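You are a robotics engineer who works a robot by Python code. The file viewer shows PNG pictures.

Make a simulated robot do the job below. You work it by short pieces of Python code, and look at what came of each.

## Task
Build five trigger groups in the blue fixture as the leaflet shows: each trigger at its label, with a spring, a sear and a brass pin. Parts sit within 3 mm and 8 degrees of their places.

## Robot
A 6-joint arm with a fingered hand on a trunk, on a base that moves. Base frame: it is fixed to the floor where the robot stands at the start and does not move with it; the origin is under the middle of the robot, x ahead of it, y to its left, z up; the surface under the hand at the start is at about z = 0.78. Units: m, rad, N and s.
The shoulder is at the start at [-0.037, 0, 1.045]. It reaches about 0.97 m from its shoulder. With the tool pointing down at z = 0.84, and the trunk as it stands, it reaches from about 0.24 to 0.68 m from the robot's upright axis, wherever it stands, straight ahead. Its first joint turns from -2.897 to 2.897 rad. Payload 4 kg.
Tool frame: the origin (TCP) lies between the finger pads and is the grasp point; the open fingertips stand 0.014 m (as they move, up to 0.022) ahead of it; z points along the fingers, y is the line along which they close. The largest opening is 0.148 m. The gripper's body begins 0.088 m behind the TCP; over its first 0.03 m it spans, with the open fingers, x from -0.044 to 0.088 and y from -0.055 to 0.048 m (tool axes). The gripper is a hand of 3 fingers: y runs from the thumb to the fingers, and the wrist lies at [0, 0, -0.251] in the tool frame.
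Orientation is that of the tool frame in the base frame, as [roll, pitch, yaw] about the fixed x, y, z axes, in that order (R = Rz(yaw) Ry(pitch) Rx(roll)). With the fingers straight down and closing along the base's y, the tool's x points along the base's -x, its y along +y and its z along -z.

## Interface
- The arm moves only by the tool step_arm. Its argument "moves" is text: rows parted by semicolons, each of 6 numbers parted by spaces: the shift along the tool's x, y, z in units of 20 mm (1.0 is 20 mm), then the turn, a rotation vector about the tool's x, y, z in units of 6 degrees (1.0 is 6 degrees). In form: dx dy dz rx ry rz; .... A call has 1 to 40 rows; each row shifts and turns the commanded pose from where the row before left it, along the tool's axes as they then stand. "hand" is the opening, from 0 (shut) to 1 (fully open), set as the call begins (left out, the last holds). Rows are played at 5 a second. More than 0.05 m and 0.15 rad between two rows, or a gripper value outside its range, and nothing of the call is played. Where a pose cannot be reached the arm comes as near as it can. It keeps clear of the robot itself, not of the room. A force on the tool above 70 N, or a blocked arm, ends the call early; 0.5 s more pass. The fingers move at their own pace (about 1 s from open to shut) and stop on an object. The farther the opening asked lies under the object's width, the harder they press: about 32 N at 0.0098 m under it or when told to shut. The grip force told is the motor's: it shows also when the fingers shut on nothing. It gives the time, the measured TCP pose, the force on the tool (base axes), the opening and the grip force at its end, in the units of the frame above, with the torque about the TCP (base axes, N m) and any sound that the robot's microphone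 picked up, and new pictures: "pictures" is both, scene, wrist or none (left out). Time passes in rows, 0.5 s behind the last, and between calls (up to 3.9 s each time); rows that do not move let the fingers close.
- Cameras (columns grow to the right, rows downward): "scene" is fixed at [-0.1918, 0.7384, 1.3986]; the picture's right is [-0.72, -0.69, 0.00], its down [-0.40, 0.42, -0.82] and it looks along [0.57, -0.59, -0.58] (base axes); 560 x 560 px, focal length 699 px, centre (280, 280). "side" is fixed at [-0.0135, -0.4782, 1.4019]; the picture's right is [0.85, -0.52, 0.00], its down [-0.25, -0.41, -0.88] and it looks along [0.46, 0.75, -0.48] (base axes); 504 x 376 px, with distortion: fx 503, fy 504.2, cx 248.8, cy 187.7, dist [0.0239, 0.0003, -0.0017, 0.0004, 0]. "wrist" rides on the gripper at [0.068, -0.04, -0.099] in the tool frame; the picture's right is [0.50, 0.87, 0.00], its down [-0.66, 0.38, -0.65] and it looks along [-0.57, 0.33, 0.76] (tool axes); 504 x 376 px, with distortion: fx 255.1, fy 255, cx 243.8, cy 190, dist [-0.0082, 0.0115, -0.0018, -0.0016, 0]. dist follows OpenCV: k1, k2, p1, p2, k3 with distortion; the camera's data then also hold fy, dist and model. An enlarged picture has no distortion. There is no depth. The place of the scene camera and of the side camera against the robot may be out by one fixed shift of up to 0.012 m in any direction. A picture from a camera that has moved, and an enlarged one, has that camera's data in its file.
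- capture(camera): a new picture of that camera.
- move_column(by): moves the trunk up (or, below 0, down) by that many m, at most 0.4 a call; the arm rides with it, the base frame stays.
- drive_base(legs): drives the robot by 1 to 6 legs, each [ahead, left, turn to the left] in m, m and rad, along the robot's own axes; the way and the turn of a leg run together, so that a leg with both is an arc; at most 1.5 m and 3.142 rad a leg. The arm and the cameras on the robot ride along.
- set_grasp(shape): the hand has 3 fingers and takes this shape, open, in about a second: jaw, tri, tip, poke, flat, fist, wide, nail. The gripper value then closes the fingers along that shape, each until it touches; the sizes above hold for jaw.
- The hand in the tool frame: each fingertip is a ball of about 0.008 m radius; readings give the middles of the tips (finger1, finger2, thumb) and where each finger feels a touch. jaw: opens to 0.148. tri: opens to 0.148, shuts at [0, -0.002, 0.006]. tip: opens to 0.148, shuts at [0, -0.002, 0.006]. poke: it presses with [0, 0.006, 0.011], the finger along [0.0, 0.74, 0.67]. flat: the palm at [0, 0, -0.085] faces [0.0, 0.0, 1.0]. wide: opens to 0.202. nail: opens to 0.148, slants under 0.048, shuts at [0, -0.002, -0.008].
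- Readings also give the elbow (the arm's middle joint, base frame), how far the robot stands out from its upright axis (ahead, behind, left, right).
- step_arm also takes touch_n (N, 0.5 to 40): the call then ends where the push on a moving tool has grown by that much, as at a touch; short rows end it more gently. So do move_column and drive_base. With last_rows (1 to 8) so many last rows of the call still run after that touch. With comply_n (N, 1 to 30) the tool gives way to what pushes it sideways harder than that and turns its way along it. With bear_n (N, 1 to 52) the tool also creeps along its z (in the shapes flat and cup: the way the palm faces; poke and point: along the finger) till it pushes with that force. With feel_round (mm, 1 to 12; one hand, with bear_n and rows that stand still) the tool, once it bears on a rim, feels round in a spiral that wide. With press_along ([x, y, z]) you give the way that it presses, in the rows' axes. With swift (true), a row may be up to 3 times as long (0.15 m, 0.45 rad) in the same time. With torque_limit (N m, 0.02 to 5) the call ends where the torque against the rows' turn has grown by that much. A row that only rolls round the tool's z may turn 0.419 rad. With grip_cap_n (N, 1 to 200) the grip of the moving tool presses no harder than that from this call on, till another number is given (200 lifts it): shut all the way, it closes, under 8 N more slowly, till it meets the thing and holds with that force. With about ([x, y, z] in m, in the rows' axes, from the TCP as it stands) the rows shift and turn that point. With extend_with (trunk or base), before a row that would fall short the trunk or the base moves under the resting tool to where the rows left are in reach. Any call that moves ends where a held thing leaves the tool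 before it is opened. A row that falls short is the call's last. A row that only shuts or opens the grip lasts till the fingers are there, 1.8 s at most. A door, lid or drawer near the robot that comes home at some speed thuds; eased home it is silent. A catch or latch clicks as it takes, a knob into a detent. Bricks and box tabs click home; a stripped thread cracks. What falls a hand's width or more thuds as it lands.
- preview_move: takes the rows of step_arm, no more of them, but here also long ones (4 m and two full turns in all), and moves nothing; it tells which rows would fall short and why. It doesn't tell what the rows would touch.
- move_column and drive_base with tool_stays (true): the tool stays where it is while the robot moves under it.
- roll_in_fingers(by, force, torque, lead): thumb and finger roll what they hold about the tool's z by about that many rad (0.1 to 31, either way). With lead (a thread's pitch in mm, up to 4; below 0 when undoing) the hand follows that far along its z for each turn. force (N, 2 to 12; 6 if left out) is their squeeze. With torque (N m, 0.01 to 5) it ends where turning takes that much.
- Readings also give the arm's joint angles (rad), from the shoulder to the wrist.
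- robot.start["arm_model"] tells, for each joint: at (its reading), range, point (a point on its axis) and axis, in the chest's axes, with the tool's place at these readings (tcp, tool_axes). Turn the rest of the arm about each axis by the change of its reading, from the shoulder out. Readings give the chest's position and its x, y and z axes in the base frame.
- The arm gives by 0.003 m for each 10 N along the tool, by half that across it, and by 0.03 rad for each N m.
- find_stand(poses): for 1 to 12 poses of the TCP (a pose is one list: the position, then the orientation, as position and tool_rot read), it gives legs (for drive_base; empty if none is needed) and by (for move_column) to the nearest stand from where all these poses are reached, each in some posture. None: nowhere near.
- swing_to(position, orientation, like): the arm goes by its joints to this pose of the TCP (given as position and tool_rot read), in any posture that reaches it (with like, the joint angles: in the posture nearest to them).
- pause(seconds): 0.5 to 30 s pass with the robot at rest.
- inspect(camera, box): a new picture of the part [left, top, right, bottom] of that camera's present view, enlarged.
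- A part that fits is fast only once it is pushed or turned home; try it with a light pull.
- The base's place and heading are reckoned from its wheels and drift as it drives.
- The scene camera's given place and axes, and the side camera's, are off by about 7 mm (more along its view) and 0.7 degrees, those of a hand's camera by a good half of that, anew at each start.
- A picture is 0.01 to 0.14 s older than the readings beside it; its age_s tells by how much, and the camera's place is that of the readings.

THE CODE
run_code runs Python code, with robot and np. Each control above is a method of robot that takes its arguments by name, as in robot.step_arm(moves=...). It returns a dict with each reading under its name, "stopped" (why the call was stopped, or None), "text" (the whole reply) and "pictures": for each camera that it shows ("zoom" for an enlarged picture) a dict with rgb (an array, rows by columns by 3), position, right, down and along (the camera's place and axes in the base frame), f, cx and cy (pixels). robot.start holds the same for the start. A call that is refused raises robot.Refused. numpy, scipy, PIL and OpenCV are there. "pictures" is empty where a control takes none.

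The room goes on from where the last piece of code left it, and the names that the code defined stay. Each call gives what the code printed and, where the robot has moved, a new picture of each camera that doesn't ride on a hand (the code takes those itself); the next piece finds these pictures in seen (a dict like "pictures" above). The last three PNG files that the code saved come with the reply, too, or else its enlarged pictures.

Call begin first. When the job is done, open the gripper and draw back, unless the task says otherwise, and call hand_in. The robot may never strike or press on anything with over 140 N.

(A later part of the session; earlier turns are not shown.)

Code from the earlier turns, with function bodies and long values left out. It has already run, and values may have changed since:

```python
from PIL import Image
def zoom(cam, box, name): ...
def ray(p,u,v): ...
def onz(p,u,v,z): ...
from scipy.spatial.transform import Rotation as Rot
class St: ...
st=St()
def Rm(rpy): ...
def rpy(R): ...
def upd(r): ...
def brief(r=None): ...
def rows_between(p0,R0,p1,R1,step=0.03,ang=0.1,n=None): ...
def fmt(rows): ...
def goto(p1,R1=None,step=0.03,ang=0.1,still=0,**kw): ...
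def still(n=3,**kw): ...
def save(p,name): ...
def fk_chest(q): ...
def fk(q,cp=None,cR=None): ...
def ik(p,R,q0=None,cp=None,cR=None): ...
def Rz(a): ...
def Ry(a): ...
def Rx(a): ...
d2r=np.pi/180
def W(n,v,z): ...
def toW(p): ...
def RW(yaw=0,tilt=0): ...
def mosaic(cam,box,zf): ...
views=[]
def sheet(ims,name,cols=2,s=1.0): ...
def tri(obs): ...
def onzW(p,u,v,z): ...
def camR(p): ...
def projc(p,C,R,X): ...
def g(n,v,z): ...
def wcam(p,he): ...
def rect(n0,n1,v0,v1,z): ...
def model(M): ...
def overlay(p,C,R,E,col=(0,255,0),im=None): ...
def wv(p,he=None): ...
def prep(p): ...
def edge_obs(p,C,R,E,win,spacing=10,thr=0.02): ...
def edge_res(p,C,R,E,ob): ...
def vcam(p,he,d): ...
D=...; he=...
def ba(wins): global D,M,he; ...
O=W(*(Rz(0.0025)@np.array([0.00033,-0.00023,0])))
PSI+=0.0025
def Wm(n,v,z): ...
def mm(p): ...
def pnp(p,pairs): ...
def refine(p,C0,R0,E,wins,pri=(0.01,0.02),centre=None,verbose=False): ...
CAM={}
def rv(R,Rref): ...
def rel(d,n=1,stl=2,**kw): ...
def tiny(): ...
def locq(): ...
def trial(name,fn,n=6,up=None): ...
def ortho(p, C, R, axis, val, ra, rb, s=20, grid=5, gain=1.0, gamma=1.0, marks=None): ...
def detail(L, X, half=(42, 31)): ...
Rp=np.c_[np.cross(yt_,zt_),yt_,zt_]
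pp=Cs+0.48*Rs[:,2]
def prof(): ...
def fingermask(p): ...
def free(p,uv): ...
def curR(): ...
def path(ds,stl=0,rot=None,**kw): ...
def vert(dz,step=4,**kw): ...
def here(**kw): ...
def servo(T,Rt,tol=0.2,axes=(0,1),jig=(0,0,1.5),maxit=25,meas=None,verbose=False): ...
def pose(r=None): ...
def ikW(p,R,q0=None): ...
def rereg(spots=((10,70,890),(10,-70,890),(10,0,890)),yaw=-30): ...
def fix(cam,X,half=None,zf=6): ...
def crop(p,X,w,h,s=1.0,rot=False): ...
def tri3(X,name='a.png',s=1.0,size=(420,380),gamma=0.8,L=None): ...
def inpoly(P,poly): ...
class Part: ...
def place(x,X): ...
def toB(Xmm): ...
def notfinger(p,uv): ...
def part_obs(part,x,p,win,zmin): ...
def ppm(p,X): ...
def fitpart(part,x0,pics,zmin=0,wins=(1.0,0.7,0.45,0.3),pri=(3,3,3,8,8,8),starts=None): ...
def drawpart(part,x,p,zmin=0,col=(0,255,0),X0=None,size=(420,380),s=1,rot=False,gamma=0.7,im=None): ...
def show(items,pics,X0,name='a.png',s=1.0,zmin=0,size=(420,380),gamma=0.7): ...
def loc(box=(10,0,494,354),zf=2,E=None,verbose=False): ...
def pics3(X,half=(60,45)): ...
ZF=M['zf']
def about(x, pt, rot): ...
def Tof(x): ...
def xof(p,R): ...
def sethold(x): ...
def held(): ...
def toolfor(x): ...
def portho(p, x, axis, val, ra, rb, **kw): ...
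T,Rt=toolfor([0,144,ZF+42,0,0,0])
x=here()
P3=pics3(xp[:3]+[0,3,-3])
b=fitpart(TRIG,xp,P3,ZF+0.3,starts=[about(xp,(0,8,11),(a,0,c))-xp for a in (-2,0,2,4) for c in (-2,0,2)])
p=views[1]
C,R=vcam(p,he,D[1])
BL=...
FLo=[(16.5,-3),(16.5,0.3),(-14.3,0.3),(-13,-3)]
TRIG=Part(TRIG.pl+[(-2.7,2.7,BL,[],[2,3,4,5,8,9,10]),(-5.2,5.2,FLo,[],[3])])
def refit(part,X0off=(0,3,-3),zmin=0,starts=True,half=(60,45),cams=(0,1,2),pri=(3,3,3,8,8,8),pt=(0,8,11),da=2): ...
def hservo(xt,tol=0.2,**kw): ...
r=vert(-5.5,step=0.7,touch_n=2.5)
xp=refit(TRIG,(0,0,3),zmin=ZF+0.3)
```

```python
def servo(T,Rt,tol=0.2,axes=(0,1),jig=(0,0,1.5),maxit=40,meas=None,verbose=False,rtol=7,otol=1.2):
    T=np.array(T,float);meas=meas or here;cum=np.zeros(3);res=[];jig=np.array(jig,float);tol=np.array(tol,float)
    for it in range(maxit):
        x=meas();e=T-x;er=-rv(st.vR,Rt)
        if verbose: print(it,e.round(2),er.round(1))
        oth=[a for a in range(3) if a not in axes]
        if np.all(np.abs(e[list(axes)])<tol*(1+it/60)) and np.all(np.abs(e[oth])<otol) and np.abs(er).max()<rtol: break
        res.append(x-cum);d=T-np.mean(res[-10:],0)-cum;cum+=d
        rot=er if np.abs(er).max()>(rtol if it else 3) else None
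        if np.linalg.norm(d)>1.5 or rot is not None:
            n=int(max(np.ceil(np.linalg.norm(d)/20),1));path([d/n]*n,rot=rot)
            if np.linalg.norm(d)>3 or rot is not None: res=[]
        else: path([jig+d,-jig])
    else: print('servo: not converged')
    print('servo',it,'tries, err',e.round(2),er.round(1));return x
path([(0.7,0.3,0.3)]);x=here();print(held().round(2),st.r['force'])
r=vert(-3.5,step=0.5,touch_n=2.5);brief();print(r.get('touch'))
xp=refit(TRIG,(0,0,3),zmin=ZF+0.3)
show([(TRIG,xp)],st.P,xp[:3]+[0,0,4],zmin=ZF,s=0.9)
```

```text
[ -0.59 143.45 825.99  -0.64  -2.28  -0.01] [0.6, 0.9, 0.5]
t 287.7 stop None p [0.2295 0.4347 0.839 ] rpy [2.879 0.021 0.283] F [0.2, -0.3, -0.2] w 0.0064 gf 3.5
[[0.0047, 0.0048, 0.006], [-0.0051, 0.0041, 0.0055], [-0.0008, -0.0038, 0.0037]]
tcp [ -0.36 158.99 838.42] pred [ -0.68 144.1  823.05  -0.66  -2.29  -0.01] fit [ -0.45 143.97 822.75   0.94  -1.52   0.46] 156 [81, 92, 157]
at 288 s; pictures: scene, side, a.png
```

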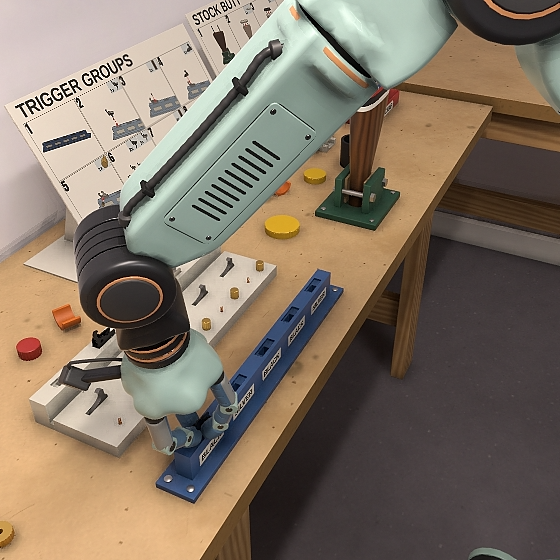

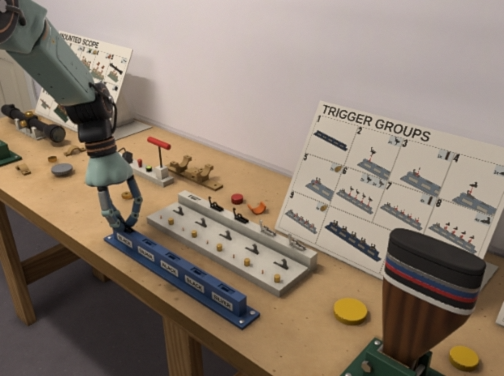

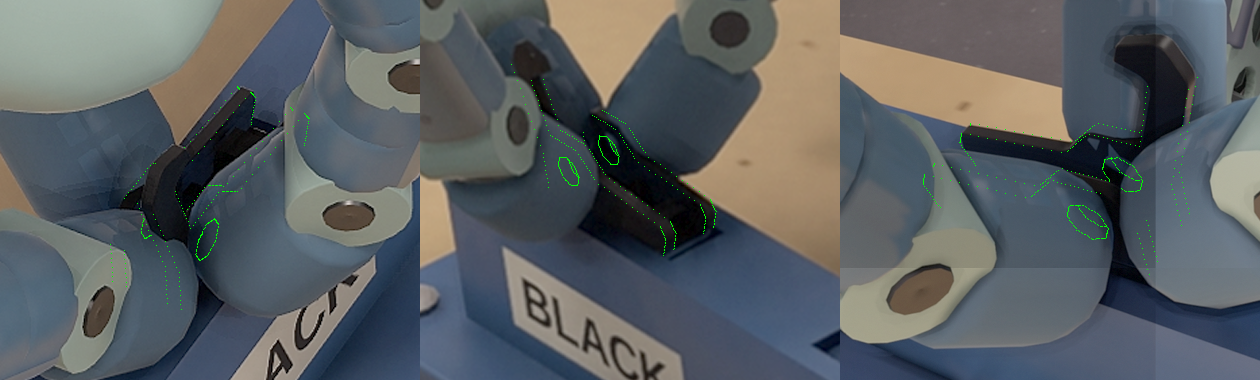

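```python
r=still(6,hand=0.2);brief();print(r.get('touch'))
r=vert(35,step=3,touch_n=3);brief()
goto(Wm(0,144,880),RW(-90),ang=0.14);goto(Wm(-8,144,862),RW(-30),ang=0.14,hand=0.4);x=here();print(x)
P3=pics3((0,146,ZF+8));b=fitpart(TRIG,(0,144,ZF,0,0,0),P3,ZF+0.3);print(b)
show([(TRIG,b[0])],P3,(0,146,ZF+8),zmin=ZF,s=1.1)
TP={0:b[0]}
```

```text
t 289.7 stop None p [0.2285 0.4326 0.8431] rpy [2.887 0.017 0.283] F [0.3, -3.2, 12.7] w 0.0294 gf 0.0
[None, None, [0.0042, -0.0228, 0.0146]]
t 292.5 stop None p [0.2296 0.4337 0.8734] rpy [2.881 0.021 0.281] F [-0.3, -1.2, -0.8] w 0.0291 gf 0.0
[ -8.25828549 144.73134733 861.92619799]
(array([ -0.46801173, 143.25394789, 822.47508159,  -1.90123826,   0.69300602,  -0.53608989]), np.float64(287.19279046321543), [55, 53, 387])
at 297 s; pictures: scene, side, a.png
```

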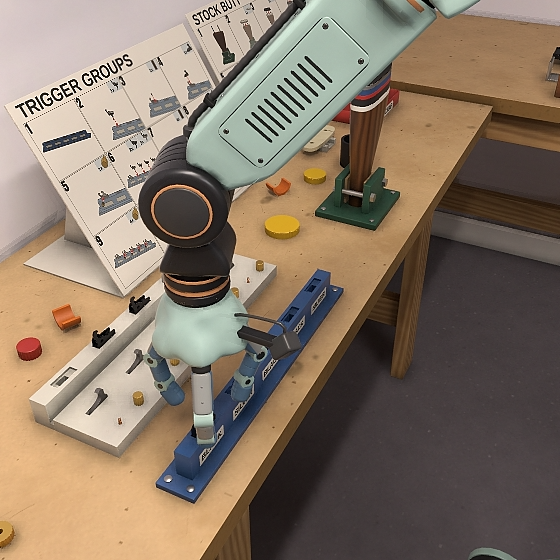

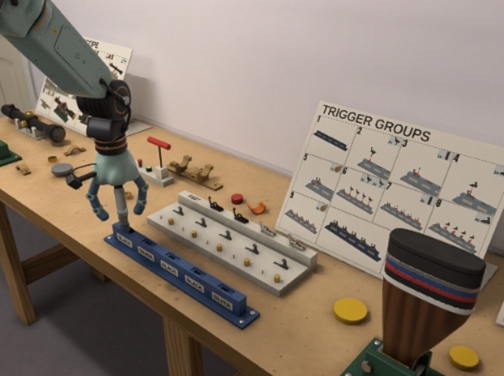

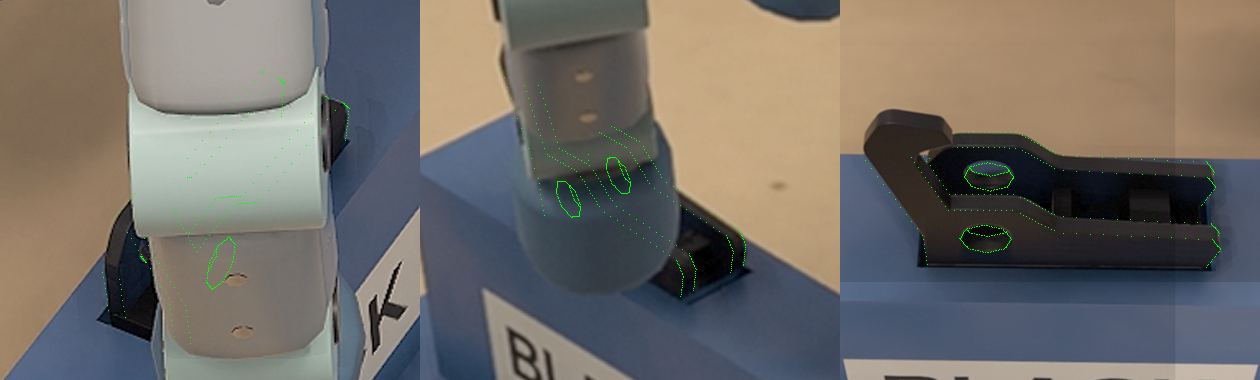

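```python
def inspect_part(part,x0,X,pose_=None,zmin=None,name='a.png',s=1.1,hand=1.0):
    T,R=pose_ or ((X[0]-10,X[1],max(X[2]+45,880)),RW(-30))
    goto(Wm(*T),R,ang=0.14,hand=hand,still=2);here();P=pics3(X);st.P=P
    b=fitpart(part,x0,P,ZF+0.3 if zmin is None else zmin,starts=[np.array([0,dv,0,a,0,0]) for a in (0,-2) for dv in (0,-0.7)]);print(b[0].round(2),round(b[1]),b[2])
    if name: show([(part,b[0])],P,X,name,s,zmin=ZF if zmin is None else zmin)
    return b[0]
TP[0]=inspect_part(TRIG,(0,144,ZF,0,0,0),(0,146,ZF+8),((-15,144,885),RW(-30,15)))
Image.fromarray(ortho(st.P[2],st.P[2]['C'],st.P[2]['R'],'n',-5.6,(122,168),(818,840),s=20,gamma=0.55)).save('b.png')
```

```text
[ -0.55 143.59 822.69  -0.25   0.63   0.07] 365 [194, 84, 340]
at 298 s; pictures: scene, side, a.png, b.png
```

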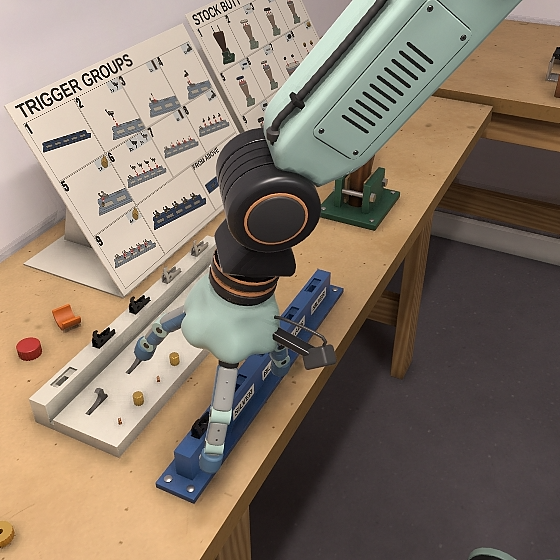

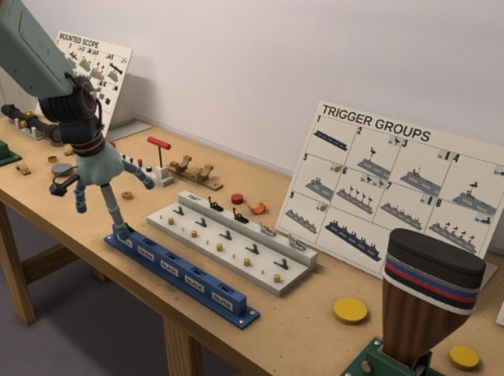

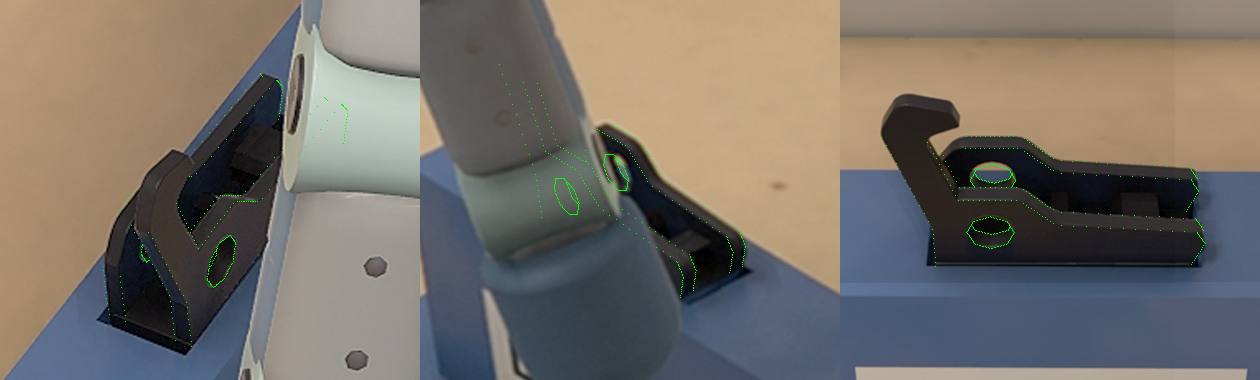

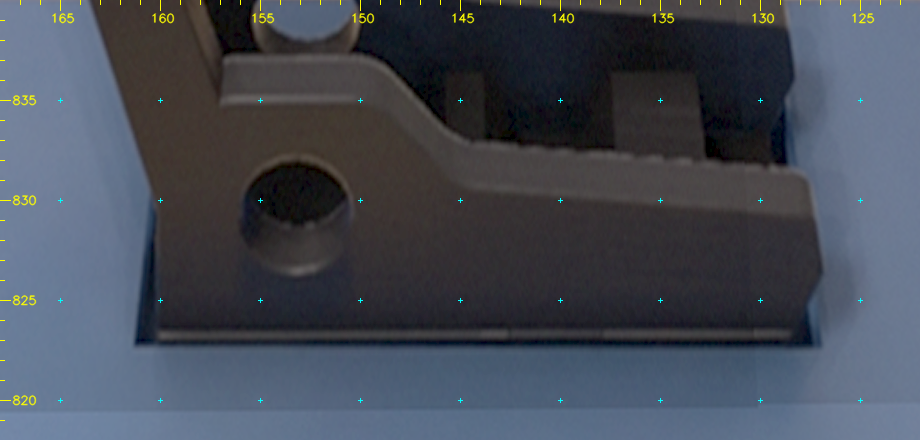

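```python
VS=[161.7-76*i for i in range(5)];VPIN=[125.5-76*i for i in range(5)]
goto(Wm(101,VPIN[0],880),RW(-90),ang=0.14)
upd(robot.set_grasp(shape='nail'));still(5,hand=0.06,grip_cap_n=4)
goto(Wm(101,VPIN[0],835),RW(-90));x=servo((101,VPIN[0],825),RW(-90),tol=0.5)
r=vert(-20,step=0.5,touch_n=2.5);brief();print(r['fingertips'],r.get('touch'))
x=here();print(x)
tri3((101,VPIN[0],808),s=0.9)
```

```text
servo 2 tries, err [ 0.14 -0.08  1.05] [-2.7 -3.2 -1.3]
t 315.9 stop None p [0.3359 0.4312 0.8058] rpy [-3.138 -0.002  1.866] F [0.1, -0.2, 0.8] w 0.01 gf 0.0
[[0.0107, 0.0069, -0.0075], [-0.011, 0.0069, -0.0085], [-0.0001, -0.0132, -0.0079]] [[0.0052, 0.0032, -0.0058], [-0.0052, 0.003, -0.0059], None]
[101.07659035 126.09003211 805.31707652]
at 316 s; pictures: scene, side, a.png
```

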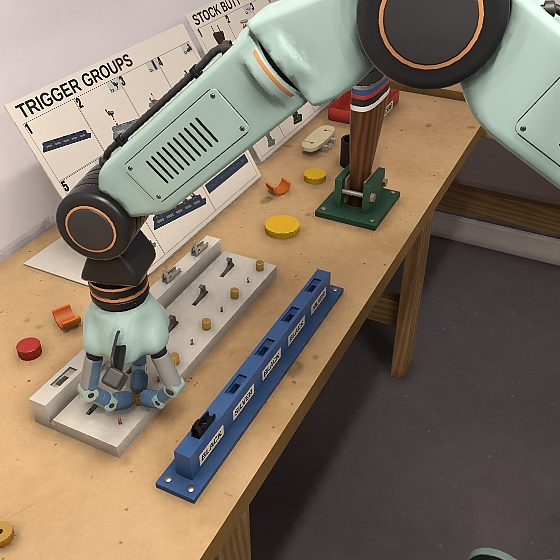

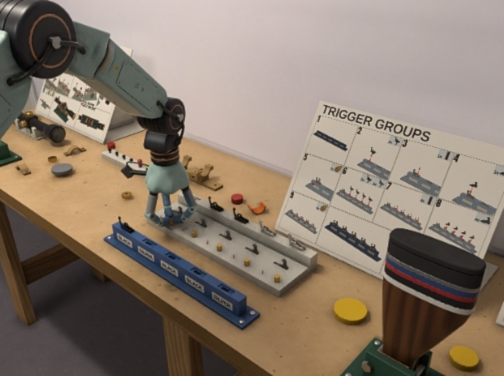

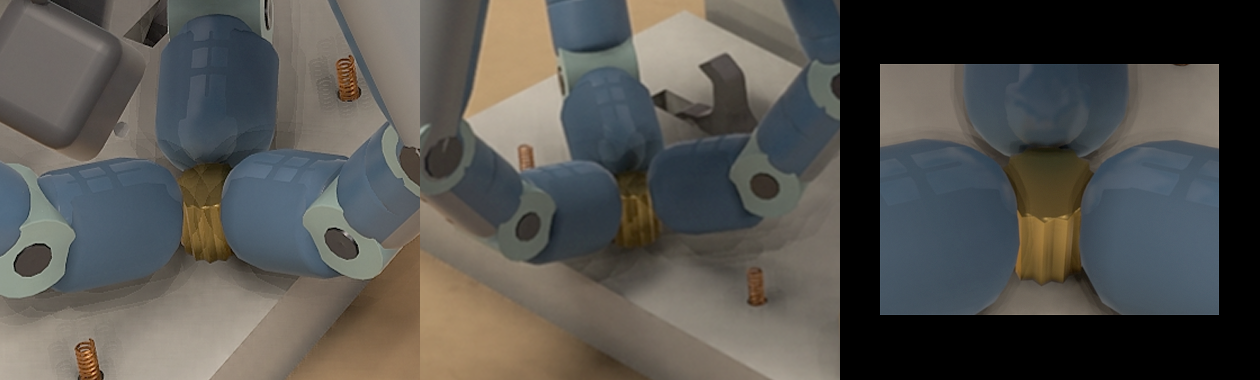

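```python
still(4,hand=0.12);vert(70,step=8)
goto(Wm(0,100,1050),RW(-63),ang=0.14);r=goto(pp,Rp,still=2);brief()
ims=[]
for sh,h in [('jaw',0.06),('tri',0.06),('wide',0.045),('tip',0.02)]:
    upd(robot.set_grasp(shape=sh));still(12,hand=h,grip_cap_n=200);print(sh,h,st.r['width'],st.r['fingertips'],st.r['gripper_force']);ims.append(prof())
sheet(ims,'a.png',2,0.7)
```

```text
t 322.9 stop None p [0.0845 0.4577 1.1113] rpy [-3.139 -0.618  2.322] F [-0.3, 0.3, -0.7] w 0.0174 gf 0.0
jaw 0.06 0.0092 [[0.0109, 0.006, 0.0056], [-0.0113, 0.0061, 0.0061], [0.0003, -0.0131, 0.0055]] 0.1
tri 0.06 0.0083 [[0.0108, 0.0058, 0.007], [-0.011, 0.0056, 0.0054], [0.0007, -0.0121, 0.0061]] 0.1
wide 0.045 0.0088 [[0.0107, 0.0067, 0.006], [-0.01, 0.0055, 0.0064], [0.0001, -0.0136, 0.0056]] 0.1
tip 0.02 0.011 [[0.0087, 0.0044, 0.0063], [-0.0077, 0.0048, 0.0056], [-0.0005, -0.0189, 0.0066]] 0.0
at 350 s; pictures: scene, side, a.png
```

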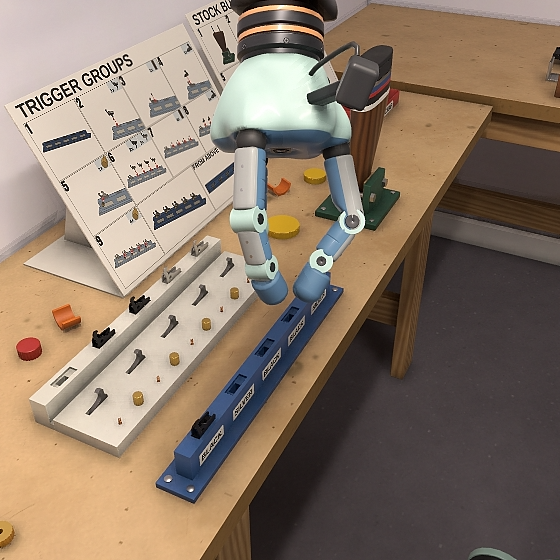

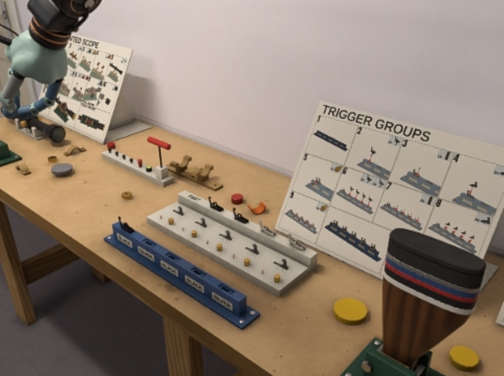

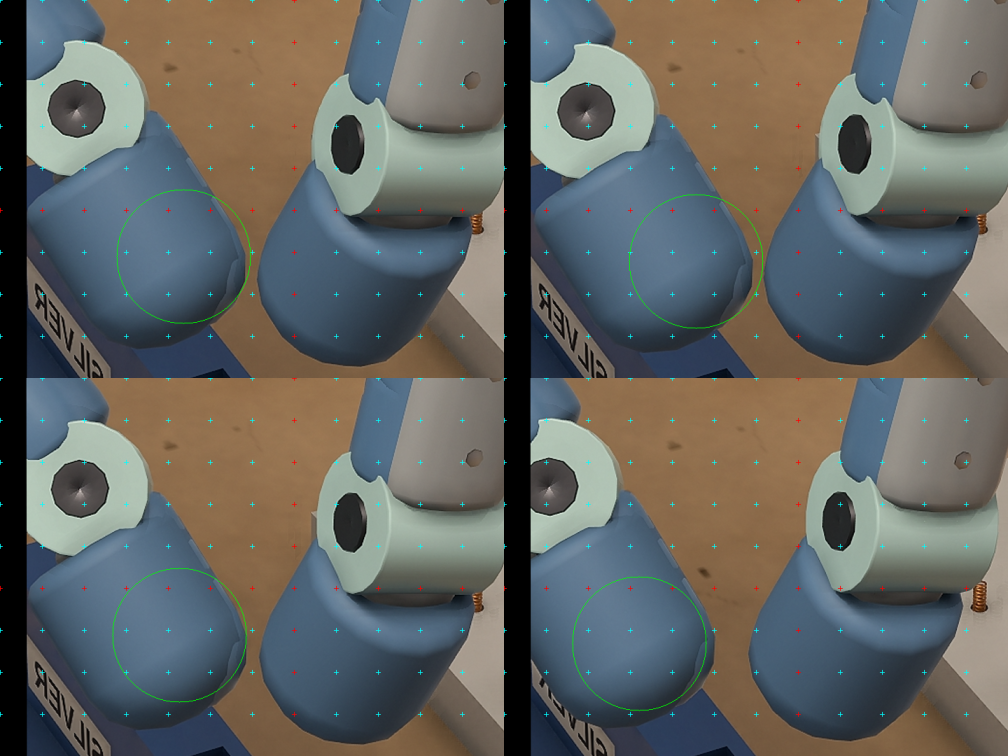

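```python
def ft(tag=''):
    f=np.array(st.r['fingertips'])*1e3;t=st.r.get('touch')
    print(tag,'r',np.hypot(f[:,0],f[:,1]).round(1),'z',f[:,2].round(1),'w',st.r['width'],'gf',st.r['gripper_force'],'F',st.r['force'],'touch',None if t is None else [None if a is None else list(np.round(np.array(a)*1e3,1).tolist()) for a in t])
still(5);ft('same')
still(5,hand=0.08);ft('0.08')
for cap in (2,1):
    still(5,hand=0.06);ft('0.06')
    still(3,hand=0.0,grip_cap_n=cap);ft('shut cap %g'%cap)
    for i in range(3): still(3);ft()
still(5,hand=0.06,grip_cap_n=200);ft('0.06')
still(5,hand=0.02);ft('0.02');still(5);ft()
still(5,hand=0.06);ft('0.06')
tiny()
```

```text
same r [ 9.7 10.2  9.1] z [6.3 5.8 6. ] w 0.0031 gf 0.1 F [-0.5, 0.0, 1.0] touch None
0.08 r [13.7 14.  13.5] z [5.3 5.5 6.4] w 0.0117 gf 0.0 F [-1.6, 0.0, 0.0] touch None
0.06 r [12.3 11.5 11.5] z [6.2 6.8 5.4] w 0.01 gf 0.0 F [-0.1, -0.2, 0.2] touch None
shut cap 2 r [7.9 7.7 7.9] z [7.  6.2 5.5] w 0.0003 gf 2.1 F [0.5, 0.5, 0.3] touch None
 r [7.9 7.7 6.6] z [7.  6.2 5.8] w 0.0003 gf 2.0 F [-0.4, 0.8, 0.6] touch None
 r [7.9 7.7 6.6] z [7.  6.2 5.8] w 0.0003 gf 1.9 F [0.1, -0.7, -0.3] touch None
 r [7.9 7.7 6.6] z [7.  6.2 5.8] w 0.0003 gf 2.3 F [-0.5, 1.4, 0.2] touch None
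0.06 r [12.7 12.3 13.4] z [6.1 6.2 4.7] w 0.0101 gf 0.0 F [0.4, -0.1, -0.8] touch None
shut cap 1 r [8.1 8.3 7.9] z [7.3 7.1 6.9] w 0.0 gf 1.1 F [-0.1, 0.1, 0.5] touch None
 r [8.1 8.3 7.9] z [7.3 7.1 6.9] w 0.0 gf 1.0 F [0.2, -0.8, 0.0] touch None
 r [8.1 8.3 7.9] z [7.3 7.1 6.9] w 0.0 gf 0.8 F [0.2, 0.7, -0.2] touch None
 r [8.1 8.3 7.9] z [7.3 7.1 6.9] w 0.0 gf 0.9 F [0.7, 0.5, 0.2] touch None
0.06 r [12.7 12.6 12.8] z [5.4 5.8 6.1] w 0.0095 gf 0.1 F [-0.2, -0.5, -0.1] touch None
0.02 r [9.4 9.7 9.3] z [5.4 5.8 6. ] w 0.0023 gf 0.1 F [0.6, 0.0, 0.1] touch None
 r [9.  9.7 9.3] z [6.2 5.8 6. ] w 0.0023 gf 0.1 F [0.4, 0.2, -1.2] touch None
0.06 r [12.7 11.9 13.2] z [6.2 5.8 6. ] w 0.0078 gf 0.1 F [-0.8, -0.7, 0.0] touch None
at 368 s; pictures: scene, side, t.png
```

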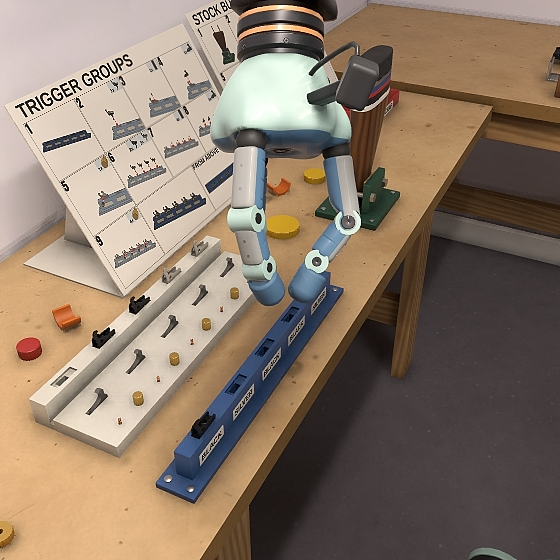

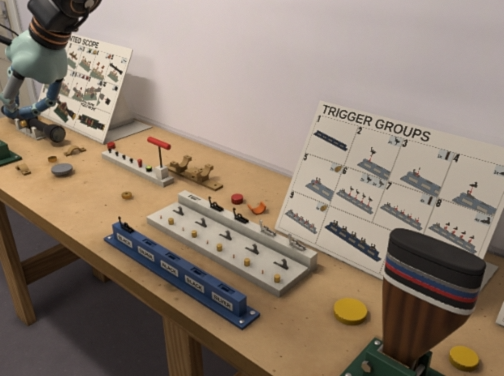

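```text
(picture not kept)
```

```python
goto(Wm(40,150,1000),RW(-30),ang=0.14);goto(Wm(101,VS[0],850),RW(0),ang=0.14);x=servo((101,VS[0],823),RW(0),tol=0.25,rtol=5)
r=vert(-12,step=0.5,touch_n=2.5);brief();ft()
x=here();print(x)
tri3((101,VS[0],802),s=1.5)
```

```text
servo 8 tries, err [-0.21 -0.08  0.26] [ 2.1 -2.9 -4.6]
t 382.7 stop stopped in row 22: the force on the tool changed by as much as was asked; the commanded pose now lies on the row's line, as far along as the tool got p [0.3249 0.4667 0.8131] rpy [-3.141 -0.003 -2.842] F [0.1, -0.4, 0.0] w 0.008 gf 0.0
 r [12.7 11.9 13.2] z [6.2 5.8 6. ] w 0.008 gf 0.0 F [0.1, -0.4, 0.0] touch None
[100.57741533 161.15076717 813.29335725]
at 383 s; pictures: scene, side, a.png
```

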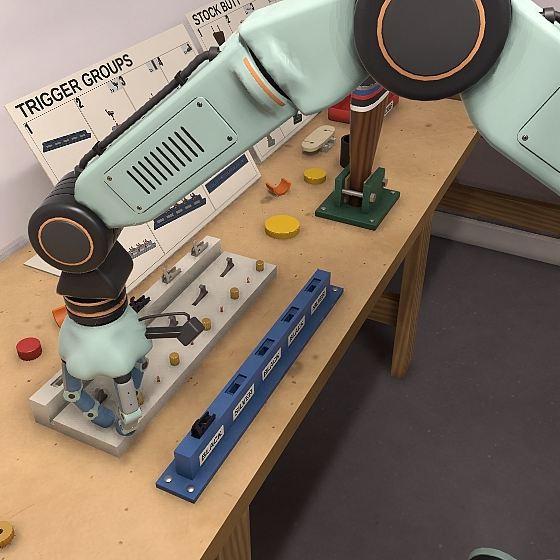

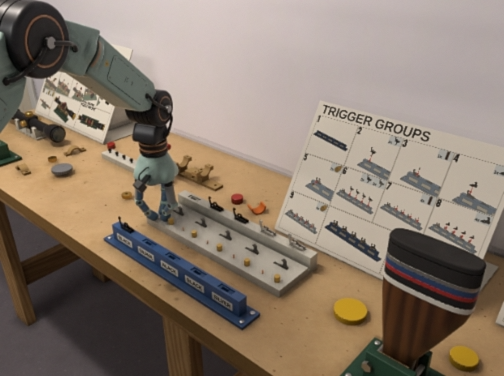

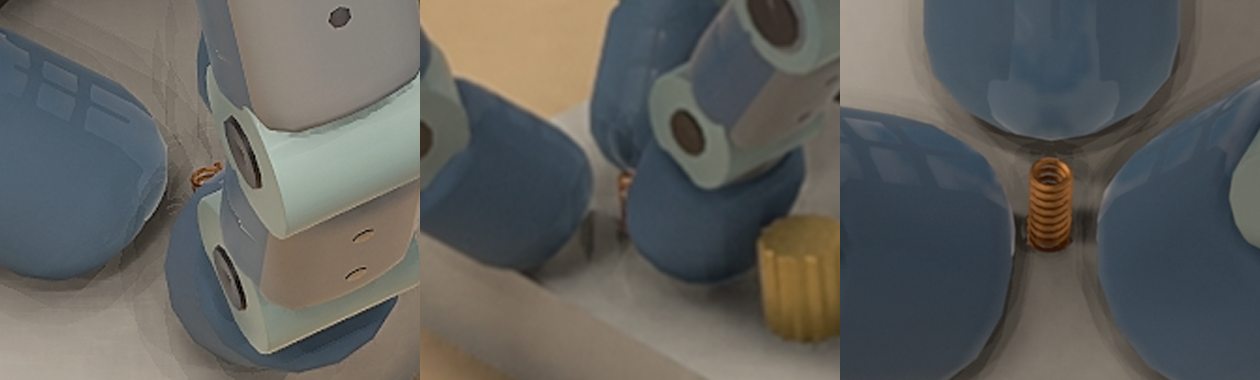

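```python
r=vert(-1.0);r=still(3);ft('down');x=here();print(x)
r=still(6,hand=0.0,grip_cap_n=3);ft('shut');r=still(3);ft()
x=here();print(x)
tri3((101,VS[0],802),s=1.5)
```

```text
down r [12.7 11.9 12. ] z [6.2 5.8 6.1] w 0.0081 gf 0.0 F [0.5, 0.3, 2.6] touch [[9.3, 6.8, 15.6], None, [-2.2, -14.1, 15.0]]
[100.51580026 161.15495312 813.14675159]
shut r [8.  8.3 7.8] z [6.4 5.7 5.5] w 0.0004 gf 3.4 F [-0.4, 0.3, 2.6] touch [[2.3, 1.7, 10.0], [-1.3, 1.4, 6.9], [-0.2, -2.0, 6.7]]
 r [8.  8.3 7.8] z [6.4 5.7 5.5] w 0.0004 gf 3.2 F [-0.5, 0.6, 1.0] touch [[1.3, 2.7, 9.8], [-1.1, 1.5, 6.9], [-0.1, -1.6, 6.5]]
[100.99476659 161.50489589 813.09315511]
at 386 s; pictures: scene, side, a.png
```

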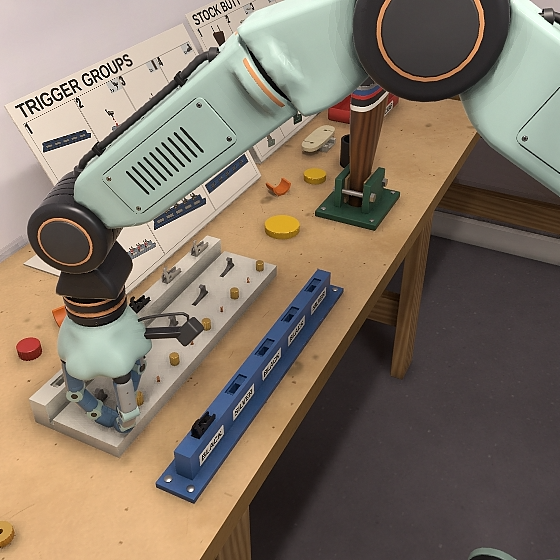

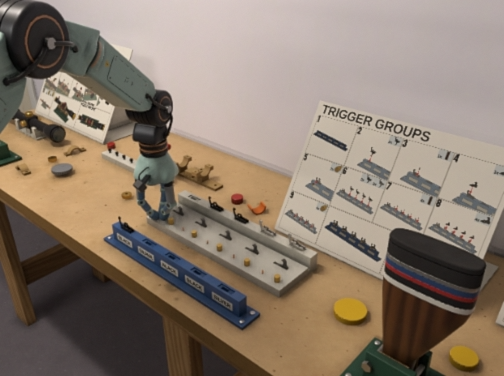

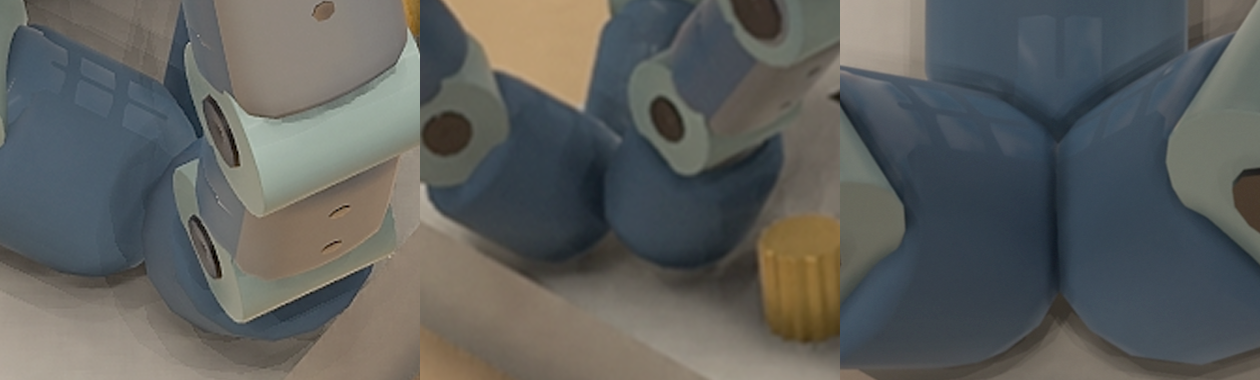

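```python
r=vert(3,step=0.6);ft('3');r=vert(9,step=1.5);ft('12');r=vert(20,step=4);ft('32')
x=here();print(x)
goto(Wm(*x),RW(-90),ang=0.08);ft();x=here();print(x)
tri3((101,VS[0],x[2]-20),s=1.2)
```

```text
3 r [8.  8.3 7.8] z [6.4 5.7 5.5] w 0.0003 gf 2.8 F [-0.4, 0.5, 0.5] touch [[0.7, 0.6, 8.5], [-1.3, 1.2, 8.5], [0.6, -2.1, 8.5]]
12 r [6.1 6.9 7. ] z [5.4 4.9 5.2] w 0.001 gf 2.8 F [-0.4, -1.0, 0.1] touch None
32 r [6.1 6.9 7. ] z [5.4 4.9 5.2] w 0.0004 gf 3.1 F [-0.3, 0.9, -0.6] touch None
[100.68745999 161.40750257 844.86272018]
 r [6.1 6.9 7. ] z [5.4 4.9 5.2] w 0.0004 gf 3.2 F [0.0, -0.3, -0.2] touch None
[100.66384461 160.44268873 844.37676767]
at 395 s; pictures: scene, side, a.png
```

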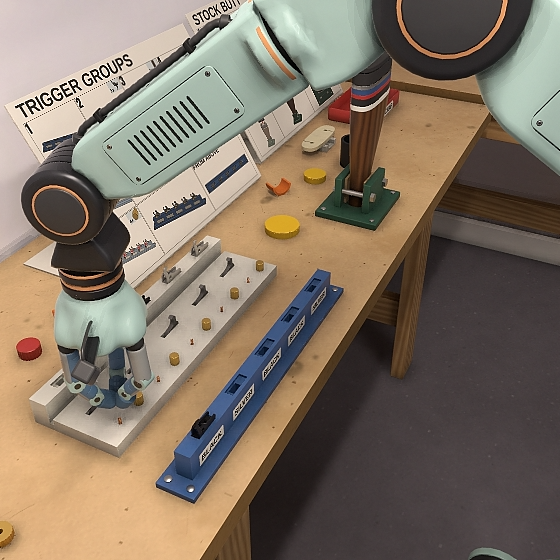

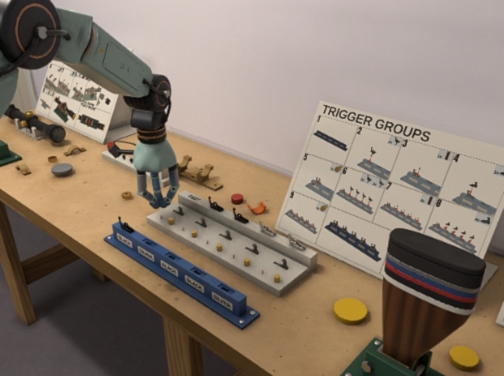

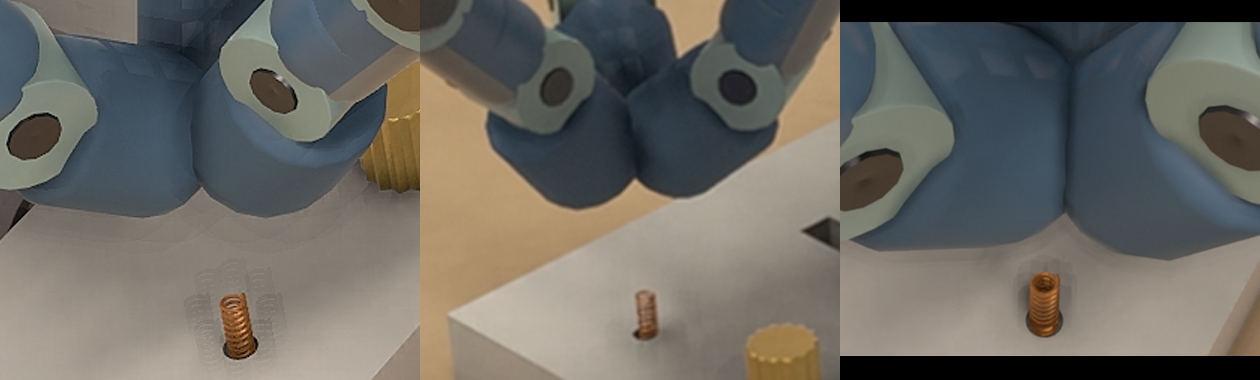

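```python
P3=st.pics
def spring_top(P,X):
    return None
sheet([ortho(P3[0],P3[0]['C'],P3[0]['R'],'n',101,(153,170),(792,809),s=20),ortho(P3[1],P3[1]['C'],P3[1]['R'],'n',101,(153,170),(792,809),s=20)],'a.png',2)
still(4,hand=0.06)
goto(Wm(101,VS[0],835),RW(0),ang=0.14);x=servo((101,VS[0],818),RW(0),tol=0.25,rtol=5)
vert(812.6-x[2]);still(2);ft('down');x=here();print(x)
for cap in (1,8):
    still(6,hand=0.0,grip_cap_n=cap);ft('shut %g'%cap);still(2);ft()
    vert(3.0);ft('lift');print(here())
    for i in range(3): still(1);ft()
    vert(-3.0);ft('back');still(4,hand=0.06);ft('open');print(here())
```

```text
servo 2 tries, err [ 0.22 -0.02 -0.04] [-3.6  3.1  4.4]
down r [13.  12.8 11.7] z [6.8 6.1 6.1] w 0.0102 gf 0.1 F [0.4, 0.7, 3.9] touch [None, [-9.8, 4.7, 14.7], [3.2, -12.7, 15.1]]
[100.81646782 161.71810569 812.75882505]
shut 1 r [8.6 8.5 9.3] z [5.9 6.  5.5] w 0.0028 gf 0.6 F [0.5, 1.2, 3.0] touch [[3.9, 2.0, 10.6], [-5.5, -0.3, 12.9], [0.0, -7.0, 10.8]]
 r [8.6 8.5 9.3] z [5.9 6.  5.5] w 0.0028 gf 0.7 F [0.5, 0.8, 3.7] touch [[4.1, 1.2, 10.6], [-4.7, -0.4, 12.5], [-0.9, -6.8, 11.0]]
lift r [8.6 8.5 9.3] z [5.9 6.  5.5] w 0.003 gf 1.2 F [-0.5, 0.0, -0.2] touch [[1.9, -0.1, 6.4], [-1.1, 0.2, 7.1], [0.2, -1.4, 7.2]]
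[ 99.85503537 161.26021524 814.88411772]
 r [8.6 8.5 9.3] z [5.9 6.  5.5] w 0.003 gf 0.9 F [-0.5, 0.1, 0.0] touch [[1.9, 0.4, 7.0], [-1.0, 0.2, 7.2], [-0.6, -1.6, 6.3]]
 r [8.6 8.5 9.3] z [5.9 6.  5.5] w 0.003 gf 0.9 F [-0.3, -0.8, 0.3] touch [[3.0, 0.1, 6.8], [-1.3, -0.2, 7.0], [0.3, -1.9, 7.2]]
 r [8.6 8.5 9.3] z [5.9 6.  5.5] w 0.003 gf 1.0 F [-0.1, 0.4, -0.4] touch [[1.5, -0.1, 6.5], [-1.6, -0.7, 7.3], [-0.1, -1.1, 6.6]]
back r [8.6 9.1 9.3] z [5.9 5.5 5.5] w 0.0028 gf 1.2 F [-0.1, 0.8, 1.2] touch [[1.7, 0.0, 7.0], [-4.0, 3.1, 11.8], [0.1, -2.2, 6.9]]
open r [11.4 10.8 12.5] z [6.8 5.1 4.4] w 0.0085 gf 0.0 F [1.0, -0.8, 0.7] touch [None, None, [-3.4, -12.7, 15.0]]
[100.03806109 161.50022167 812.61866821]
shut 8 r [4.4 5.  5.7] z [3.2 3.9 3.9] w 0.0031 gf 4.9 F [-0.5, 0.9, 6.2] touch [[0.9, -0.1, 9.1], [-1.1, 0.0, 9.0], [0.5, -2.8, 9.1]]
 r [4.6 5.  5.7] z [3.6 3.9 3.9] w 0.0017 gf 4.9 F [0.1, 0.8, 6.5] touch [[1.2, 0.4, 7.0], [-0.8, 1.6, 6.7], [0.0, -2.2, 7.9]]
lift r [4.6 6.1 6. ] z [3.6 3.7 4.9] w 0.0016 gf 4.8 F [0.3, -0.2, 2.2] touch None
weak loc {'n': 46, 'med': 0.11584632755505642, 'inl': 0.9782608695652174, 'x': array([-0.22, -0.26,  0.73,  0.22, -0.11, -0.51]), 'sd': array([0.21, 0.23, 0.31, 1.76, 1.93, 1.67]), 'score': 15.05603106240672}
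[100.07742681 161.56699236 816.18830526]
 r [5.5 6.1 6.2] z [5.6 3.7 4.3] w 0.0018 gf 5.2 F [-0.4, 1.2, 2.7] touch [None, None, [0.4, -2.0, 10.8]]
 r [6.1 6.1 5.7] z [3.8 3.7 4.7] w 0.0007 gf 4.8 F [-0.6, 0.7, 2.4] touch None
 r [6.1 6.1 5.7] z [3.8 3.7 4.7] w 0.0006 gf 4.7 F [0.0, -1.2, 2.0] touch None
back r [3.6 6.1 6. ] z [3.9 3.7 4.4] w 0.0019 gf 5.1 F [0.3, 0.2, 8.5] touch [[-0.1, 1.3, 7.6], [-1.4, 0.9, 7.2], [0.1, -2.1, 9.4]]
open r [11.7 11.2 12.2] z [6.8 6.1 5.3] w 0.0086 gf 0.0 F [0.4, 0.0, 0.4] touch None
[ 99.85112279 161.67393522 816.23061257]
at 413 s; pictures: scene, side, a.png
```

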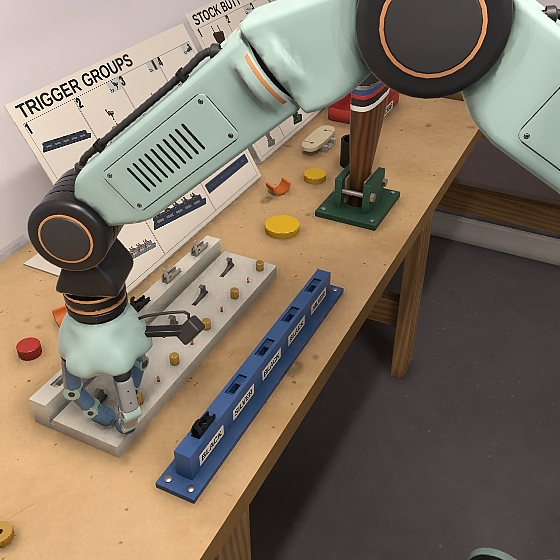

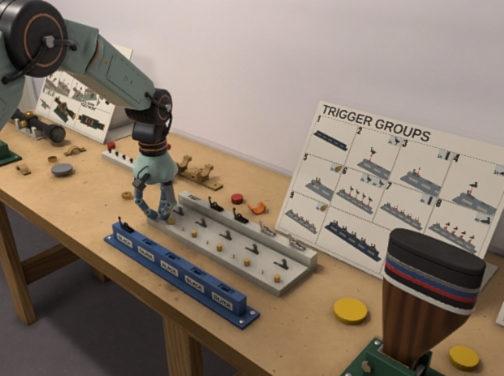

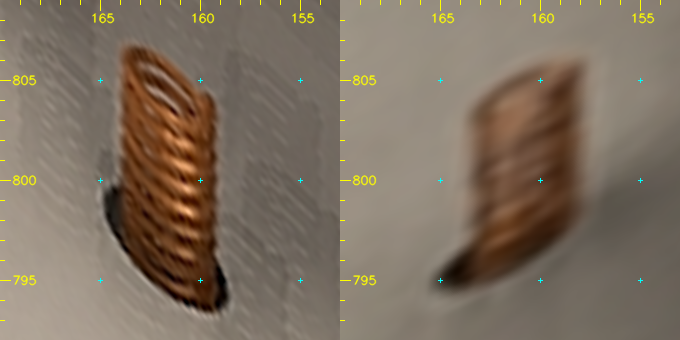

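```python
def tz(n=4,rows=1):
    out=[]
    for i in range(n):
        still(rows);t=st.r.get('touch') or [None]*3
        out+=[a for a in t if a is not None]
    if not out: return None
    o=np.array(out)*1e3;return len(o),o.mean(0).round(2)
x=servo((101,VS[0],818),RW(0),tol=0.25,rtol=5)
tri3((101,VS[0],802),s=1.5)
vert(812.7-x[2]);still(2);ft('down');x=here();print(x)
still(6,hand=0.0,grip_cap_n=1);ft('shut')
vert(3.6);ft('lift');print(here(),tz())
for i in range(3):
    upd(robot.pause(seconds=4));print(st.r['clock'],tz())
```

```text
servo 3 tries, err [0.14 0.24 1.17] [-1.9 -3.   2.2]
down r [11.7 11.2 12.2] z [6.8 6.1 5.3] w 0.0095 gf 0.1 F [-0.2, -0.6, 1.8] touch [[7.5, 6.5, 14.1], None, [-1.4, -12.8, 15.5]]
[100.95141458 161.77092003 812.64960211]
shut r [8.8 9.  8.5] z [5.7 6.9 5.4] w 0.0031 gf 0.7 F [-0.1, -0.8, 0.8] touch [[3.6, 1.5, 10.5], [-5.6, 0.3, 10.2], [-1.5, -4.1, 7.8]]
lift r [8.8 9.  8.5] z [5.7 6.9 5.4] w 0.0032 gf 0.9 F [0.4, -0.5, 0.0] touch [[1.3, 0.0, 6.6], [-1.8, 0.4, 6.9], [0.5, -1.4, 6.6]]
[100.91954619 160.77398706 815.71772146] (12, array([-0.41, -0.03,  6.98]))
424.1 (12, array([-0.79,  0.01,  7.02]))
429.3 (12, array([-0.66,  0.12,  6.9 ]))
434.8 (12, array([-0.77, -0.18,  7.08]))
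at 436 s; pictures: scene, side, a.png
```

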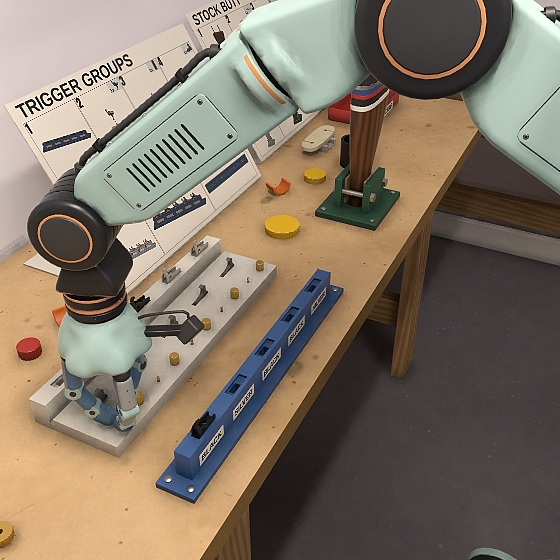

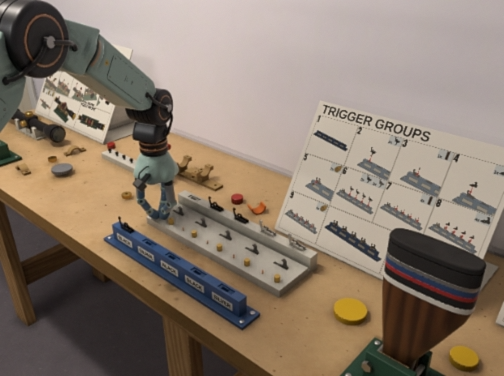

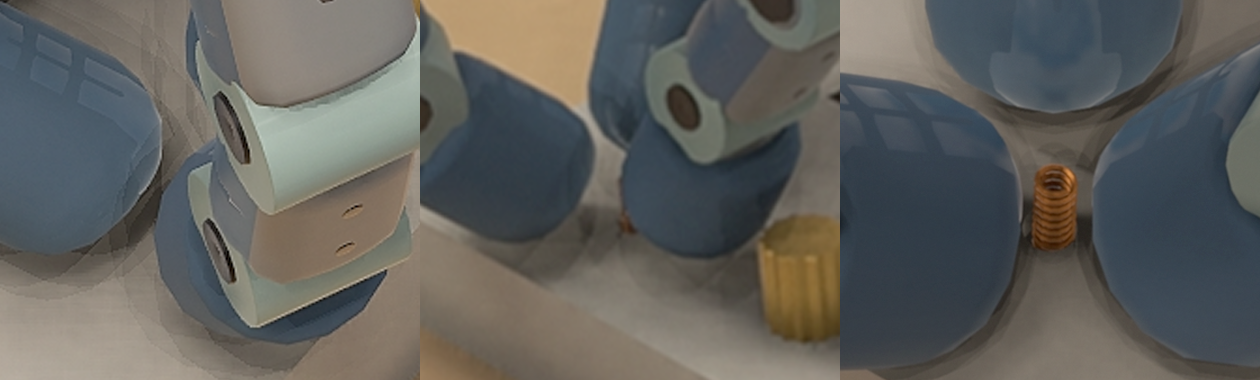

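```python
vert(6,step=1);ft();vert(20,step=2.5);ft();x=here();print(x,tz())
tri3((x[0],x[1],x[2]-18),s=1.5,name='a.png')
goto(Wm(*x),RW(-90),ang=0.06);ft();x=here();print(x)
tri3((x[0],x[1],x[2]-18),s=1.5,name='b.png')
```

```text
r [8.4 9.5 9.4] z [5.9 5.9 5.5] w 0.0032 gf 0.8 F [-0.1, 0.4, 0.6] touch [[0.0, 0.7, 7.4], [-2.1, -0.2, 6.8], [-1.1, -1.8, 7.3]]
 r [ 8.4 10.   9.1] z [5.9 6.1 5.1] w 0.002 gf 1.3 F [0.3, -0.7, -0.7] touch [[0.1, 1.4, 8.0], [-2.2, 1.0, 8.1], None]
[101.44574902 161.51738306 841.87618798] (8, array([-0.95,  0.76,  8.28]))
 r [ 8.4 10.   9.1] z [5.9 6.1 5.1] w 0.002 gf 0.8 F [0.9, 0.1, -0.1] touch [[-0.1, 0.8, 8.2], [-1.6, 1.0, 8.3], None]
[100.82465412 161.55664737 841.8124417 ]
at 447 s; pictures: scene, side, a.png, b.png
```

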